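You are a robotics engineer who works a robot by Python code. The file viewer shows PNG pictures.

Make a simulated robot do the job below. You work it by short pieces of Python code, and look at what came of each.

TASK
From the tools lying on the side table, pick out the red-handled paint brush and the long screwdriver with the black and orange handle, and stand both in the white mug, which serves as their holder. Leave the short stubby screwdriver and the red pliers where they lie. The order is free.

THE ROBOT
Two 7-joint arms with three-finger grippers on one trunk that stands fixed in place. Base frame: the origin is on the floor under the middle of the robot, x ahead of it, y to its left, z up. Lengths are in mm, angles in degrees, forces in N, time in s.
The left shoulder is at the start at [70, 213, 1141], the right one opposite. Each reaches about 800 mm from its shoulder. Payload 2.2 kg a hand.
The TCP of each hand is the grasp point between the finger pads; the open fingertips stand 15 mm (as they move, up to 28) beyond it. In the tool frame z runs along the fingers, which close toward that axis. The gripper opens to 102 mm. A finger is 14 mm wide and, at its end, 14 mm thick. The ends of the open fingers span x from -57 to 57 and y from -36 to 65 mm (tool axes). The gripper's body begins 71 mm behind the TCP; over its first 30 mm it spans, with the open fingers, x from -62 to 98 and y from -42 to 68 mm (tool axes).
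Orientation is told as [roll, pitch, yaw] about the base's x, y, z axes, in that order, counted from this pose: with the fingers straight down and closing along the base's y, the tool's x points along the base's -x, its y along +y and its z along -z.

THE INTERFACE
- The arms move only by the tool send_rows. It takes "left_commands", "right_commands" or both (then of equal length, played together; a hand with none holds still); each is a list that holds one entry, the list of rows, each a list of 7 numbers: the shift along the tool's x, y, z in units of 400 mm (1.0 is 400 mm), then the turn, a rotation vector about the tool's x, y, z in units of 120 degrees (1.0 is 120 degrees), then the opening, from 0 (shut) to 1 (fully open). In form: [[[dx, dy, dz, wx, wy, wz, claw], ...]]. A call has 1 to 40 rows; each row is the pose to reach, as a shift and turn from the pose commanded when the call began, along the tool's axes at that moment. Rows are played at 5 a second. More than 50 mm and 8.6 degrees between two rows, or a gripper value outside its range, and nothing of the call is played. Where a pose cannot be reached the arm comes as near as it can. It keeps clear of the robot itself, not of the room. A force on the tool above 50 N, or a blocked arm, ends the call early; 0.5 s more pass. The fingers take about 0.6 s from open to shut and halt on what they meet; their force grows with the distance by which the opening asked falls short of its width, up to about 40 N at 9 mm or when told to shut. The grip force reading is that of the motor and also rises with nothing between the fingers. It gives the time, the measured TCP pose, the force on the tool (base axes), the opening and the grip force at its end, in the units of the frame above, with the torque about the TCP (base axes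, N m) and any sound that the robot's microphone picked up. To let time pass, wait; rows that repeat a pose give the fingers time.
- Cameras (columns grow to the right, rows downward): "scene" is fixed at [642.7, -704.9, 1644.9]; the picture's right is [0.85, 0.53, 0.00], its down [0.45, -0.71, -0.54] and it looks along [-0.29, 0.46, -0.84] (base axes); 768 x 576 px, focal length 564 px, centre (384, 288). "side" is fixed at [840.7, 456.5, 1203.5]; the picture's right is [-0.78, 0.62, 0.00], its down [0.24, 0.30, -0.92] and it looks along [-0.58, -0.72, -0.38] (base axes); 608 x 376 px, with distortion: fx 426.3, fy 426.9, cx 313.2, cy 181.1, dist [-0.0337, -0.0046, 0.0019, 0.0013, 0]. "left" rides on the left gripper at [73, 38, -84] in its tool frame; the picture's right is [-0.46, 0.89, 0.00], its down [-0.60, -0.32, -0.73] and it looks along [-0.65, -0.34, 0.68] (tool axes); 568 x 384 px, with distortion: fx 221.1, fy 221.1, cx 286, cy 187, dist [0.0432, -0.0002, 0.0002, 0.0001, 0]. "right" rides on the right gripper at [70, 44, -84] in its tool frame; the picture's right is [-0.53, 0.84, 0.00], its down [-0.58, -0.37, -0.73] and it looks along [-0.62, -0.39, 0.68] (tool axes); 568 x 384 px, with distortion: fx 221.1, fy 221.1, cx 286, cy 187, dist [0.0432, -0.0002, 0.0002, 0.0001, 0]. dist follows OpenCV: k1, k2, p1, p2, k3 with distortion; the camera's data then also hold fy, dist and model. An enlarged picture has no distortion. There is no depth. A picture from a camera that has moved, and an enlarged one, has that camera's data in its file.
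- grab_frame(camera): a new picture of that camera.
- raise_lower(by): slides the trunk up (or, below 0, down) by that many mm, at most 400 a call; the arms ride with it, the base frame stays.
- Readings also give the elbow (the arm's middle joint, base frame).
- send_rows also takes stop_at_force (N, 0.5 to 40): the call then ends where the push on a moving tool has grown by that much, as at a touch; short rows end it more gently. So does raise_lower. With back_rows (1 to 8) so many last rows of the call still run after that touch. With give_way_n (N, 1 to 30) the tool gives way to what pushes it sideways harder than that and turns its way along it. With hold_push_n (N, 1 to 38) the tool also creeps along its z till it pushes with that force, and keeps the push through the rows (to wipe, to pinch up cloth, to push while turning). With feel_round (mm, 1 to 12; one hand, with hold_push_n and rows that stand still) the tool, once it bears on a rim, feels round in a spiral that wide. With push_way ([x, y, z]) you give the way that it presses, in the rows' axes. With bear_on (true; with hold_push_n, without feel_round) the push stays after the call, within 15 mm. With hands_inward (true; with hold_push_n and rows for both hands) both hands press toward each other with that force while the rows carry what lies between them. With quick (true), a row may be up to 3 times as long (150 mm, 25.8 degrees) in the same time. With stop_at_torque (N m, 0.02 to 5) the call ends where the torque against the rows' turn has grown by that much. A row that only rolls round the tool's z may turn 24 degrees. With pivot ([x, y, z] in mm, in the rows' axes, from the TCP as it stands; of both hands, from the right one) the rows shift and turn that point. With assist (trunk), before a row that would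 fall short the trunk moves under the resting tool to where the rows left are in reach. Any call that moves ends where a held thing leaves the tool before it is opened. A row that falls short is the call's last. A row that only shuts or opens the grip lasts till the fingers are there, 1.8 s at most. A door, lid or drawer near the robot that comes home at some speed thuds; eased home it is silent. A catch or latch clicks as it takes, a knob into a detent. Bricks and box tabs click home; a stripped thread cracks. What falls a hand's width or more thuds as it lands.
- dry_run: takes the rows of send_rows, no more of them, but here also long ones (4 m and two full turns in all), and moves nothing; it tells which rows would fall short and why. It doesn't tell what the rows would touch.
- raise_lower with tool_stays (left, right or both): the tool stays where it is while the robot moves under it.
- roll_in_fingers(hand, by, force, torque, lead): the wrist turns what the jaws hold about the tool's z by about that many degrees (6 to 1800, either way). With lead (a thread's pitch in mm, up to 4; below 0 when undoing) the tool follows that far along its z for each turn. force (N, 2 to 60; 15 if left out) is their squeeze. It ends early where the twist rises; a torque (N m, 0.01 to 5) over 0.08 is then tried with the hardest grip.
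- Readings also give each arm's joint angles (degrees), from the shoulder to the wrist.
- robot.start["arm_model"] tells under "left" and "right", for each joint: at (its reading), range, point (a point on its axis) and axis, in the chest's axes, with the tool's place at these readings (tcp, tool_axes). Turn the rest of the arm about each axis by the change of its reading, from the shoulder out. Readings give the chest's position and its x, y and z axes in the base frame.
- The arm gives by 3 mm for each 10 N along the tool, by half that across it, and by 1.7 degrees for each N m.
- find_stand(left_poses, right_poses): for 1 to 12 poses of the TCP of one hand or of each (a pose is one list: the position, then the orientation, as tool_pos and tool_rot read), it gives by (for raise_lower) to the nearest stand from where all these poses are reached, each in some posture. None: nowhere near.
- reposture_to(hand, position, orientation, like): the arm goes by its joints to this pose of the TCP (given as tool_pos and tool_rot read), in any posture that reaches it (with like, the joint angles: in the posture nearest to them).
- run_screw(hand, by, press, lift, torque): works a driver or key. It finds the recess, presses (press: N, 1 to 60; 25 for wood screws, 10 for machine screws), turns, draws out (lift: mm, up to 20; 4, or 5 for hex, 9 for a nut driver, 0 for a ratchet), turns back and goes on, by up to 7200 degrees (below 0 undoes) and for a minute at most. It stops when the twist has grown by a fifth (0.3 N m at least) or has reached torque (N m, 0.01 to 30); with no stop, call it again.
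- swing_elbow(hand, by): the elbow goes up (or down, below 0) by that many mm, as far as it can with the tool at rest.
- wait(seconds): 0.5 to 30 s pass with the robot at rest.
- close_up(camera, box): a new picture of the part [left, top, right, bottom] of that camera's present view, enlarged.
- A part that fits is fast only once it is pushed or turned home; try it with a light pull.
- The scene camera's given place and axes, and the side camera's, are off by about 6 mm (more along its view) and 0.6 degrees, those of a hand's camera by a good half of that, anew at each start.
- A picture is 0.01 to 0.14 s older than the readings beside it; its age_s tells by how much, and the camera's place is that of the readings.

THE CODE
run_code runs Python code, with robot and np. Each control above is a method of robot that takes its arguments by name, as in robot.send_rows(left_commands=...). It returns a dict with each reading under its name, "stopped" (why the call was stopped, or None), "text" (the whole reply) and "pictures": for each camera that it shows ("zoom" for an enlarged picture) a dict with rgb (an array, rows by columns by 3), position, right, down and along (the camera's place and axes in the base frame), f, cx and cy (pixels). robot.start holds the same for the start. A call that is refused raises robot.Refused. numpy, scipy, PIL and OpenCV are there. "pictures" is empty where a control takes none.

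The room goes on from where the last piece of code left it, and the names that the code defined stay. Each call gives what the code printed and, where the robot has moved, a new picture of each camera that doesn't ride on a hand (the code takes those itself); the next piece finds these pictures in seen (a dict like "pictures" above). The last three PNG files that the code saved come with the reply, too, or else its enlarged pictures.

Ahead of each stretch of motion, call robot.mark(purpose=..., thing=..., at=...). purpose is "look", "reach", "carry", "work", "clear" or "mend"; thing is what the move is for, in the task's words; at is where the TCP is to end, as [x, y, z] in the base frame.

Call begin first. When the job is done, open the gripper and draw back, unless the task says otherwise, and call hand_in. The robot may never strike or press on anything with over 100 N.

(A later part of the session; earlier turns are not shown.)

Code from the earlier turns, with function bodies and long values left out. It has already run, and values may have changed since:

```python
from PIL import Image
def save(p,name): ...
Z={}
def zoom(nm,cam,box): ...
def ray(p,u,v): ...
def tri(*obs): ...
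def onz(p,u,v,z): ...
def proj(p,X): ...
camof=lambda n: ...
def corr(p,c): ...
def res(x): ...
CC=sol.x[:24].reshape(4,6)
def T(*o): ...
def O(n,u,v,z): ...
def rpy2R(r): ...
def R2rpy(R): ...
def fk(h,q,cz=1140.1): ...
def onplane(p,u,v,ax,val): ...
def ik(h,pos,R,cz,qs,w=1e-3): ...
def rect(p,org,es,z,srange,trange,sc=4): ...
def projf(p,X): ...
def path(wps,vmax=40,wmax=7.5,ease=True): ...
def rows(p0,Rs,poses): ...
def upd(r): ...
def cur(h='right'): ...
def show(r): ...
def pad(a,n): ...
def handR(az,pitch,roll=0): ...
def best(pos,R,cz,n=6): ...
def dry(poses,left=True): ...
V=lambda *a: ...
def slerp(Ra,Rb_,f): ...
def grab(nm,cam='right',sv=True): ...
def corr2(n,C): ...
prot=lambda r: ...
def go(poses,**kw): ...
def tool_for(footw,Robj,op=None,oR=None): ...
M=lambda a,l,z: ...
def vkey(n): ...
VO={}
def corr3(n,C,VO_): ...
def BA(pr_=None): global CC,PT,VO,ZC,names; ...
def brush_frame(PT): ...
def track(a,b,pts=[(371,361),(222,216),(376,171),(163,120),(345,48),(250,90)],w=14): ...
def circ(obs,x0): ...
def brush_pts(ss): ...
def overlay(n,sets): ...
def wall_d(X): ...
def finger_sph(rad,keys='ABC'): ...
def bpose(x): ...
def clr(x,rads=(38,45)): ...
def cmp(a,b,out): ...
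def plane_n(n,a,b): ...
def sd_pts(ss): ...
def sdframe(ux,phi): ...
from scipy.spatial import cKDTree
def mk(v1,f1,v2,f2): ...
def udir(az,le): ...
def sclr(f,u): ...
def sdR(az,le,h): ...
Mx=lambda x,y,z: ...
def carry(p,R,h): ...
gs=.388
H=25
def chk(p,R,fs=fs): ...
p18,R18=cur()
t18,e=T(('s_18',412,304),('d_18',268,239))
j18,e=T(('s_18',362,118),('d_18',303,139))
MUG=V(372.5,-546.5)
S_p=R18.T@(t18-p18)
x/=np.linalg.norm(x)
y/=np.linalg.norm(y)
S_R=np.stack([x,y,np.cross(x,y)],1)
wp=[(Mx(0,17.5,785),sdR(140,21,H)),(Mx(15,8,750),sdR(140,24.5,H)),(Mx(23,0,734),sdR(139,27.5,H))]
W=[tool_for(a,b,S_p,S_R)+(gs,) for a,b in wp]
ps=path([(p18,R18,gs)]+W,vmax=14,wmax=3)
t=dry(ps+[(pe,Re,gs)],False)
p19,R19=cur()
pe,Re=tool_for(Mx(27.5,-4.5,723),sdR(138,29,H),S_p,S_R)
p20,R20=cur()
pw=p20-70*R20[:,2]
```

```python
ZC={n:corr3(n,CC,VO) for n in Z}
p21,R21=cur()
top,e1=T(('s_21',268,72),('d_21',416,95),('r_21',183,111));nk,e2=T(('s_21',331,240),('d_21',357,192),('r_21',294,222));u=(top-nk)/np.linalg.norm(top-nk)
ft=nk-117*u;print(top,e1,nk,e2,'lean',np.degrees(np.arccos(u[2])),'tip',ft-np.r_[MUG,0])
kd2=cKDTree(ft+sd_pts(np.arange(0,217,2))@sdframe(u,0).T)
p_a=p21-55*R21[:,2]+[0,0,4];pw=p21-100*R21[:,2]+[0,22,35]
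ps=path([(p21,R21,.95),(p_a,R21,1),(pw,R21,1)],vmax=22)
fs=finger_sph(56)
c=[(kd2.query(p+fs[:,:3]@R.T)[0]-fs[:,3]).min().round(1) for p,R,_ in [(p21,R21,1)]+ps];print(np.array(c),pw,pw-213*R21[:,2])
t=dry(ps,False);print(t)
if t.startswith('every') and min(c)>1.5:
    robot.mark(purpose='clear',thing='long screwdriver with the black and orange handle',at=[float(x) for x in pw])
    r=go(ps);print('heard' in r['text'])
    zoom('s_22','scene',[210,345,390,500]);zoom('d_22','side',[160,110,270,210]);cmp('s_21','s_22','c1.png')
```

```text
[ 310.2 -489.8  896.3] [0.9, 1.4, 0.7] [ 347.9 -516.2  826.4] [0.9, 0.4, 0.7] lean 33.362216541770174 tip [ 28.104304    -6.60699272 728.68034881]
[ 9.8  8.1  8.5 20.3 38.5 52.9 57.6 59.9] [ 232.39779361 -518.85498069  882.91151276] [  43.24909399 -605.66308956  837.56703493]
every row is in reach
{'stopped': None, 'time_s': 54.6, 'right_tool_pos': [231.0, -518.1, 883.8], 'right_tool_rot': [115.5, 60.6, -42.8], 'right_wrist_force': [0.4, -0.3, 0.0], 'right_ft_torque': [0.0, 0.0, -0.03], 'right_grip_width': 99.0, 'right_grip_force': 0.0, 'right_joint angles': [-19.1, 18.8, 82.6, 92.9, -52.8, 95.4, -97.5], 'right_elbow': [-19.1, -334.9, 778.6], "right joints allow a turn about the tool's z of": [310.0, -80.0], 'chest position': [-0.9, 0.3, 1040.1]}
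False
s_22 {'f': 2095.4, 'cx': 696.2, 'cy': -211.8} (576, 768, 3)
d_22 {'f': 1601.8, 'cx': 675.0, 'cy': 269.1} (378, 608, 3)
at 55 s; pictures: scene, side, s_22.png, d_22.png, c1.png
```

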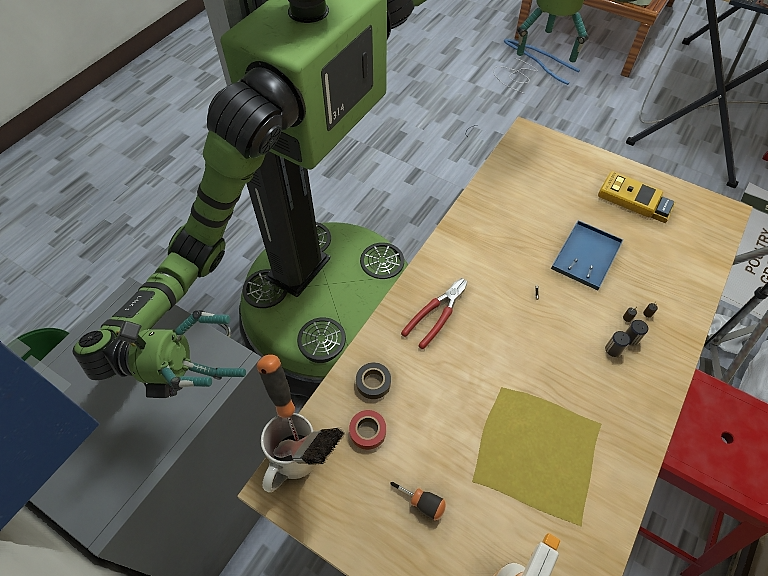

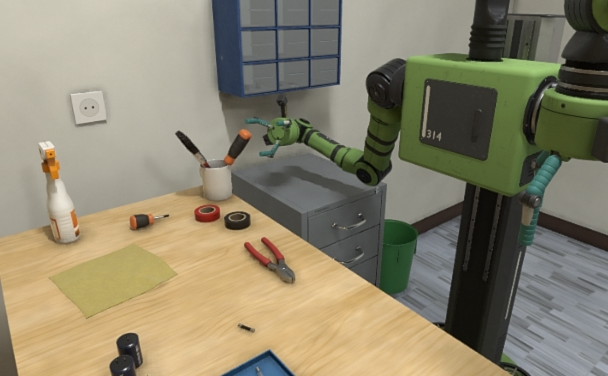

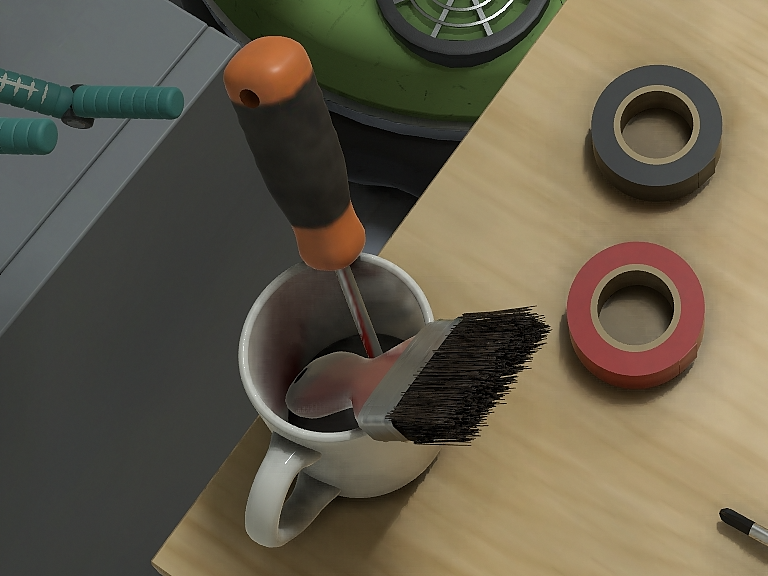

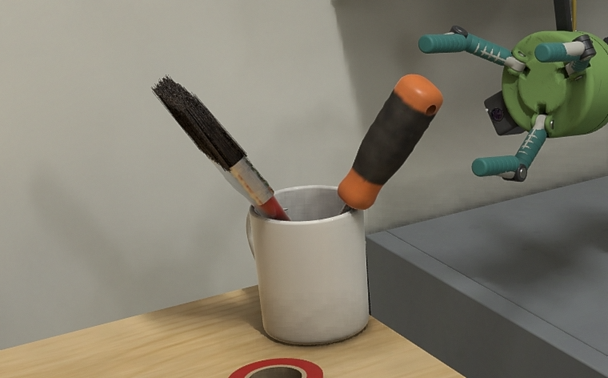

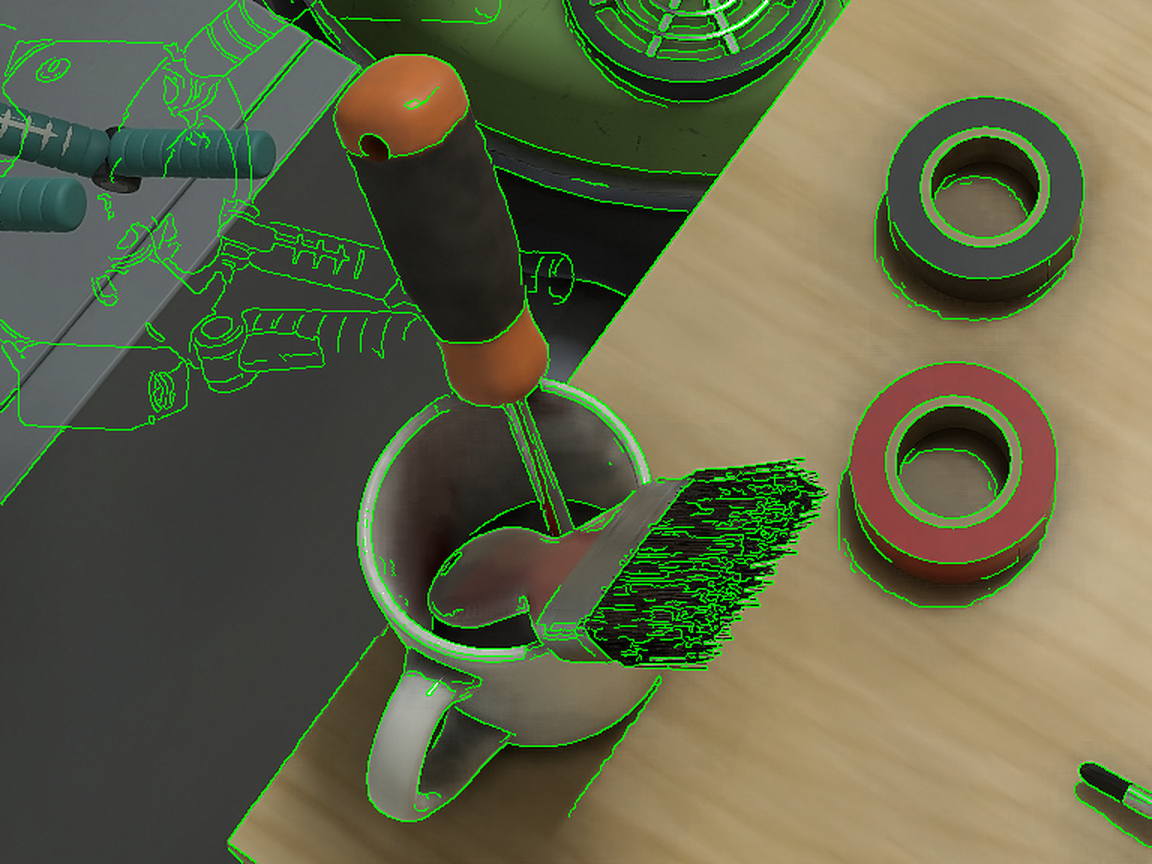

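```python
zoom('s_tools2','scene',[410,180,610,380]);zoom('s_mug3','scene',[225,390,365,510]);Z['scene1']=robot.grab_frame(camera='scene')['pictures']['scene']
cmp('s_tools','s_tools2','c1.png');cmp('s_mug','s_mug3','c2.png')
Image.fromarray(((Z['scene0']['rgb'].astype(int)+Z['scene1']['rgb'])//2).astype(np.uint8)).resize((1152,864),Image.LANCZOS).save('c3.png')
```

```text
s_tools2 {'f': 1623.9, 'cx': 21.1, 'cy': 311.0} (576, 768, 3)
s_mug3 {'f': 2706.5, 'cx': 811.2, 'cy': -489.6} (576, 768, 3)
at 55 s; pictures: c1.png, c2.png, c3.png
```

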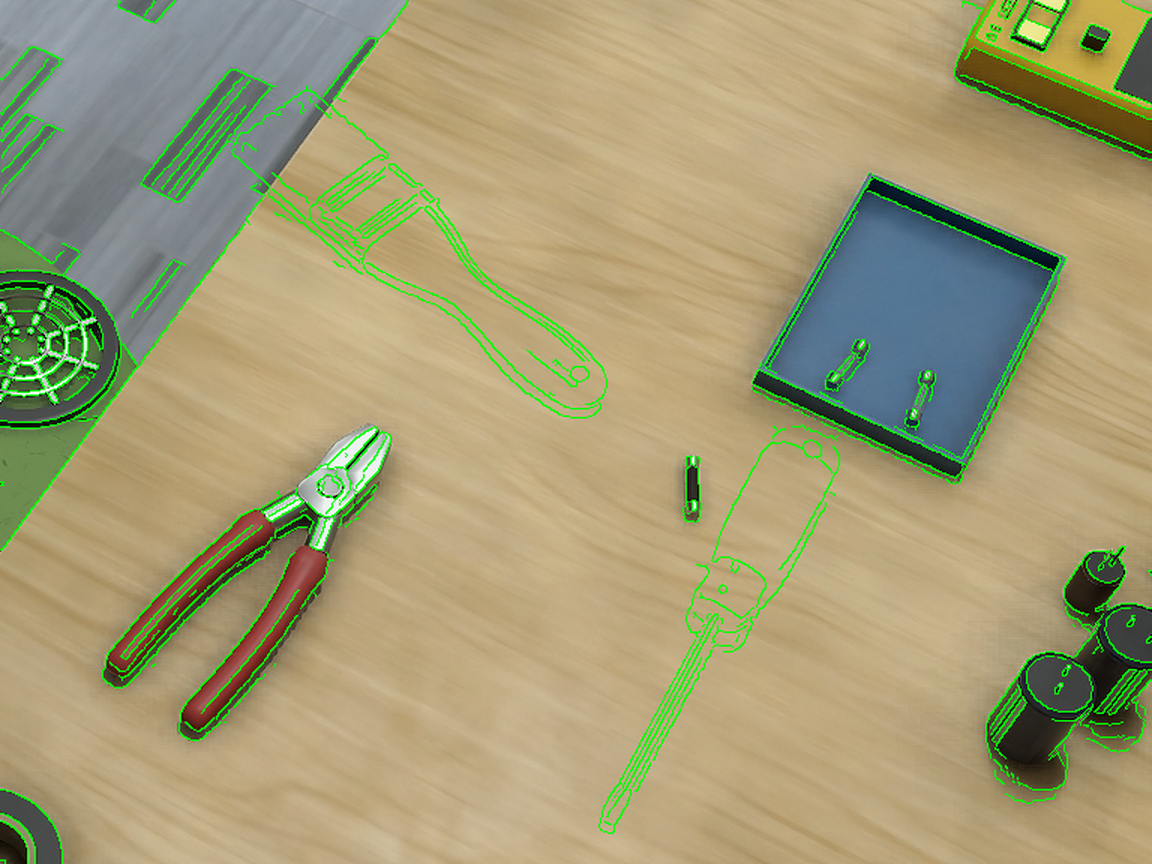

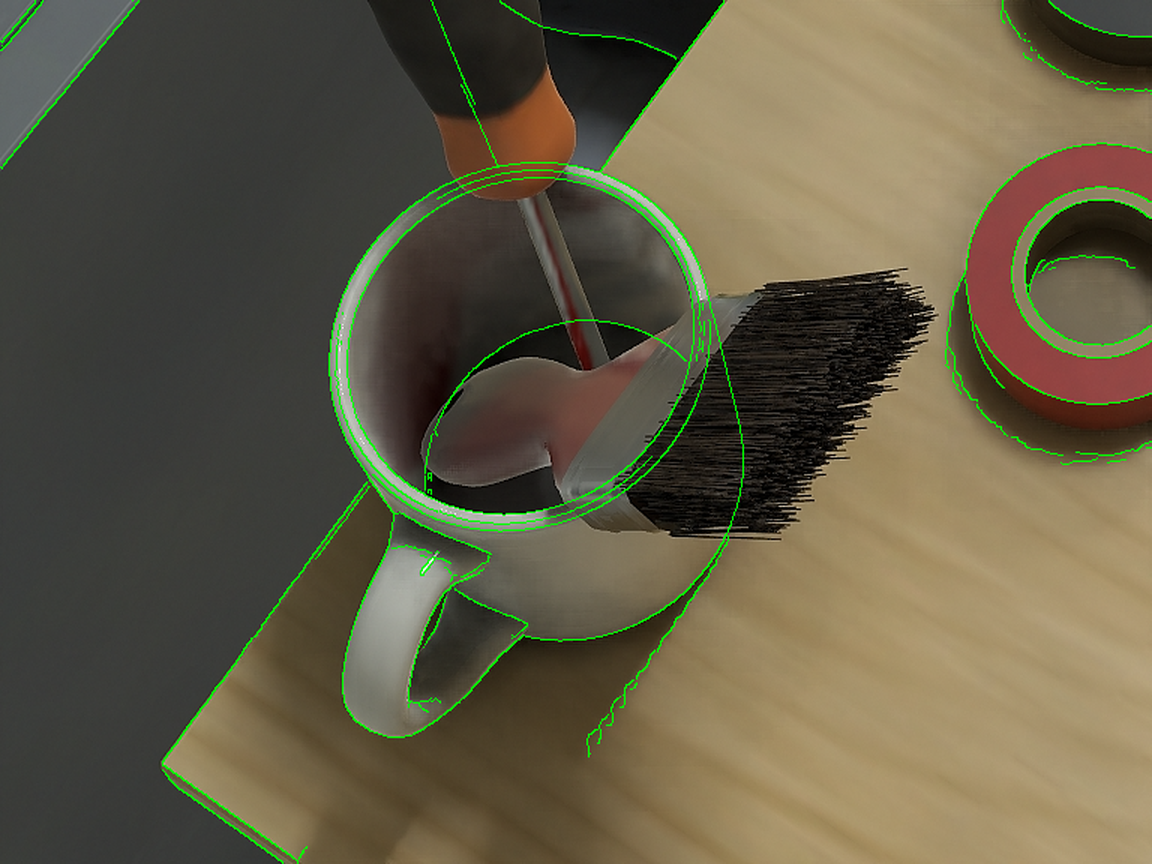

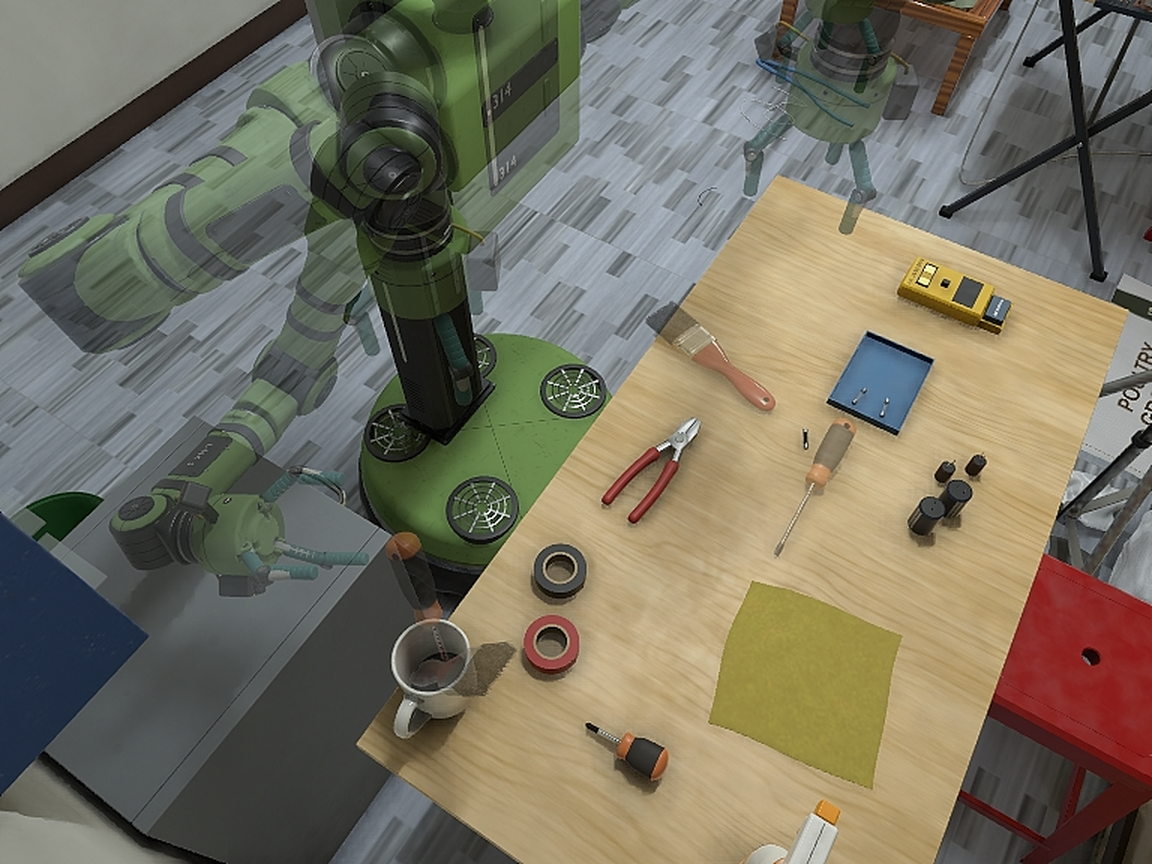

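Request:
hand_in()

```text
Handed in.
```

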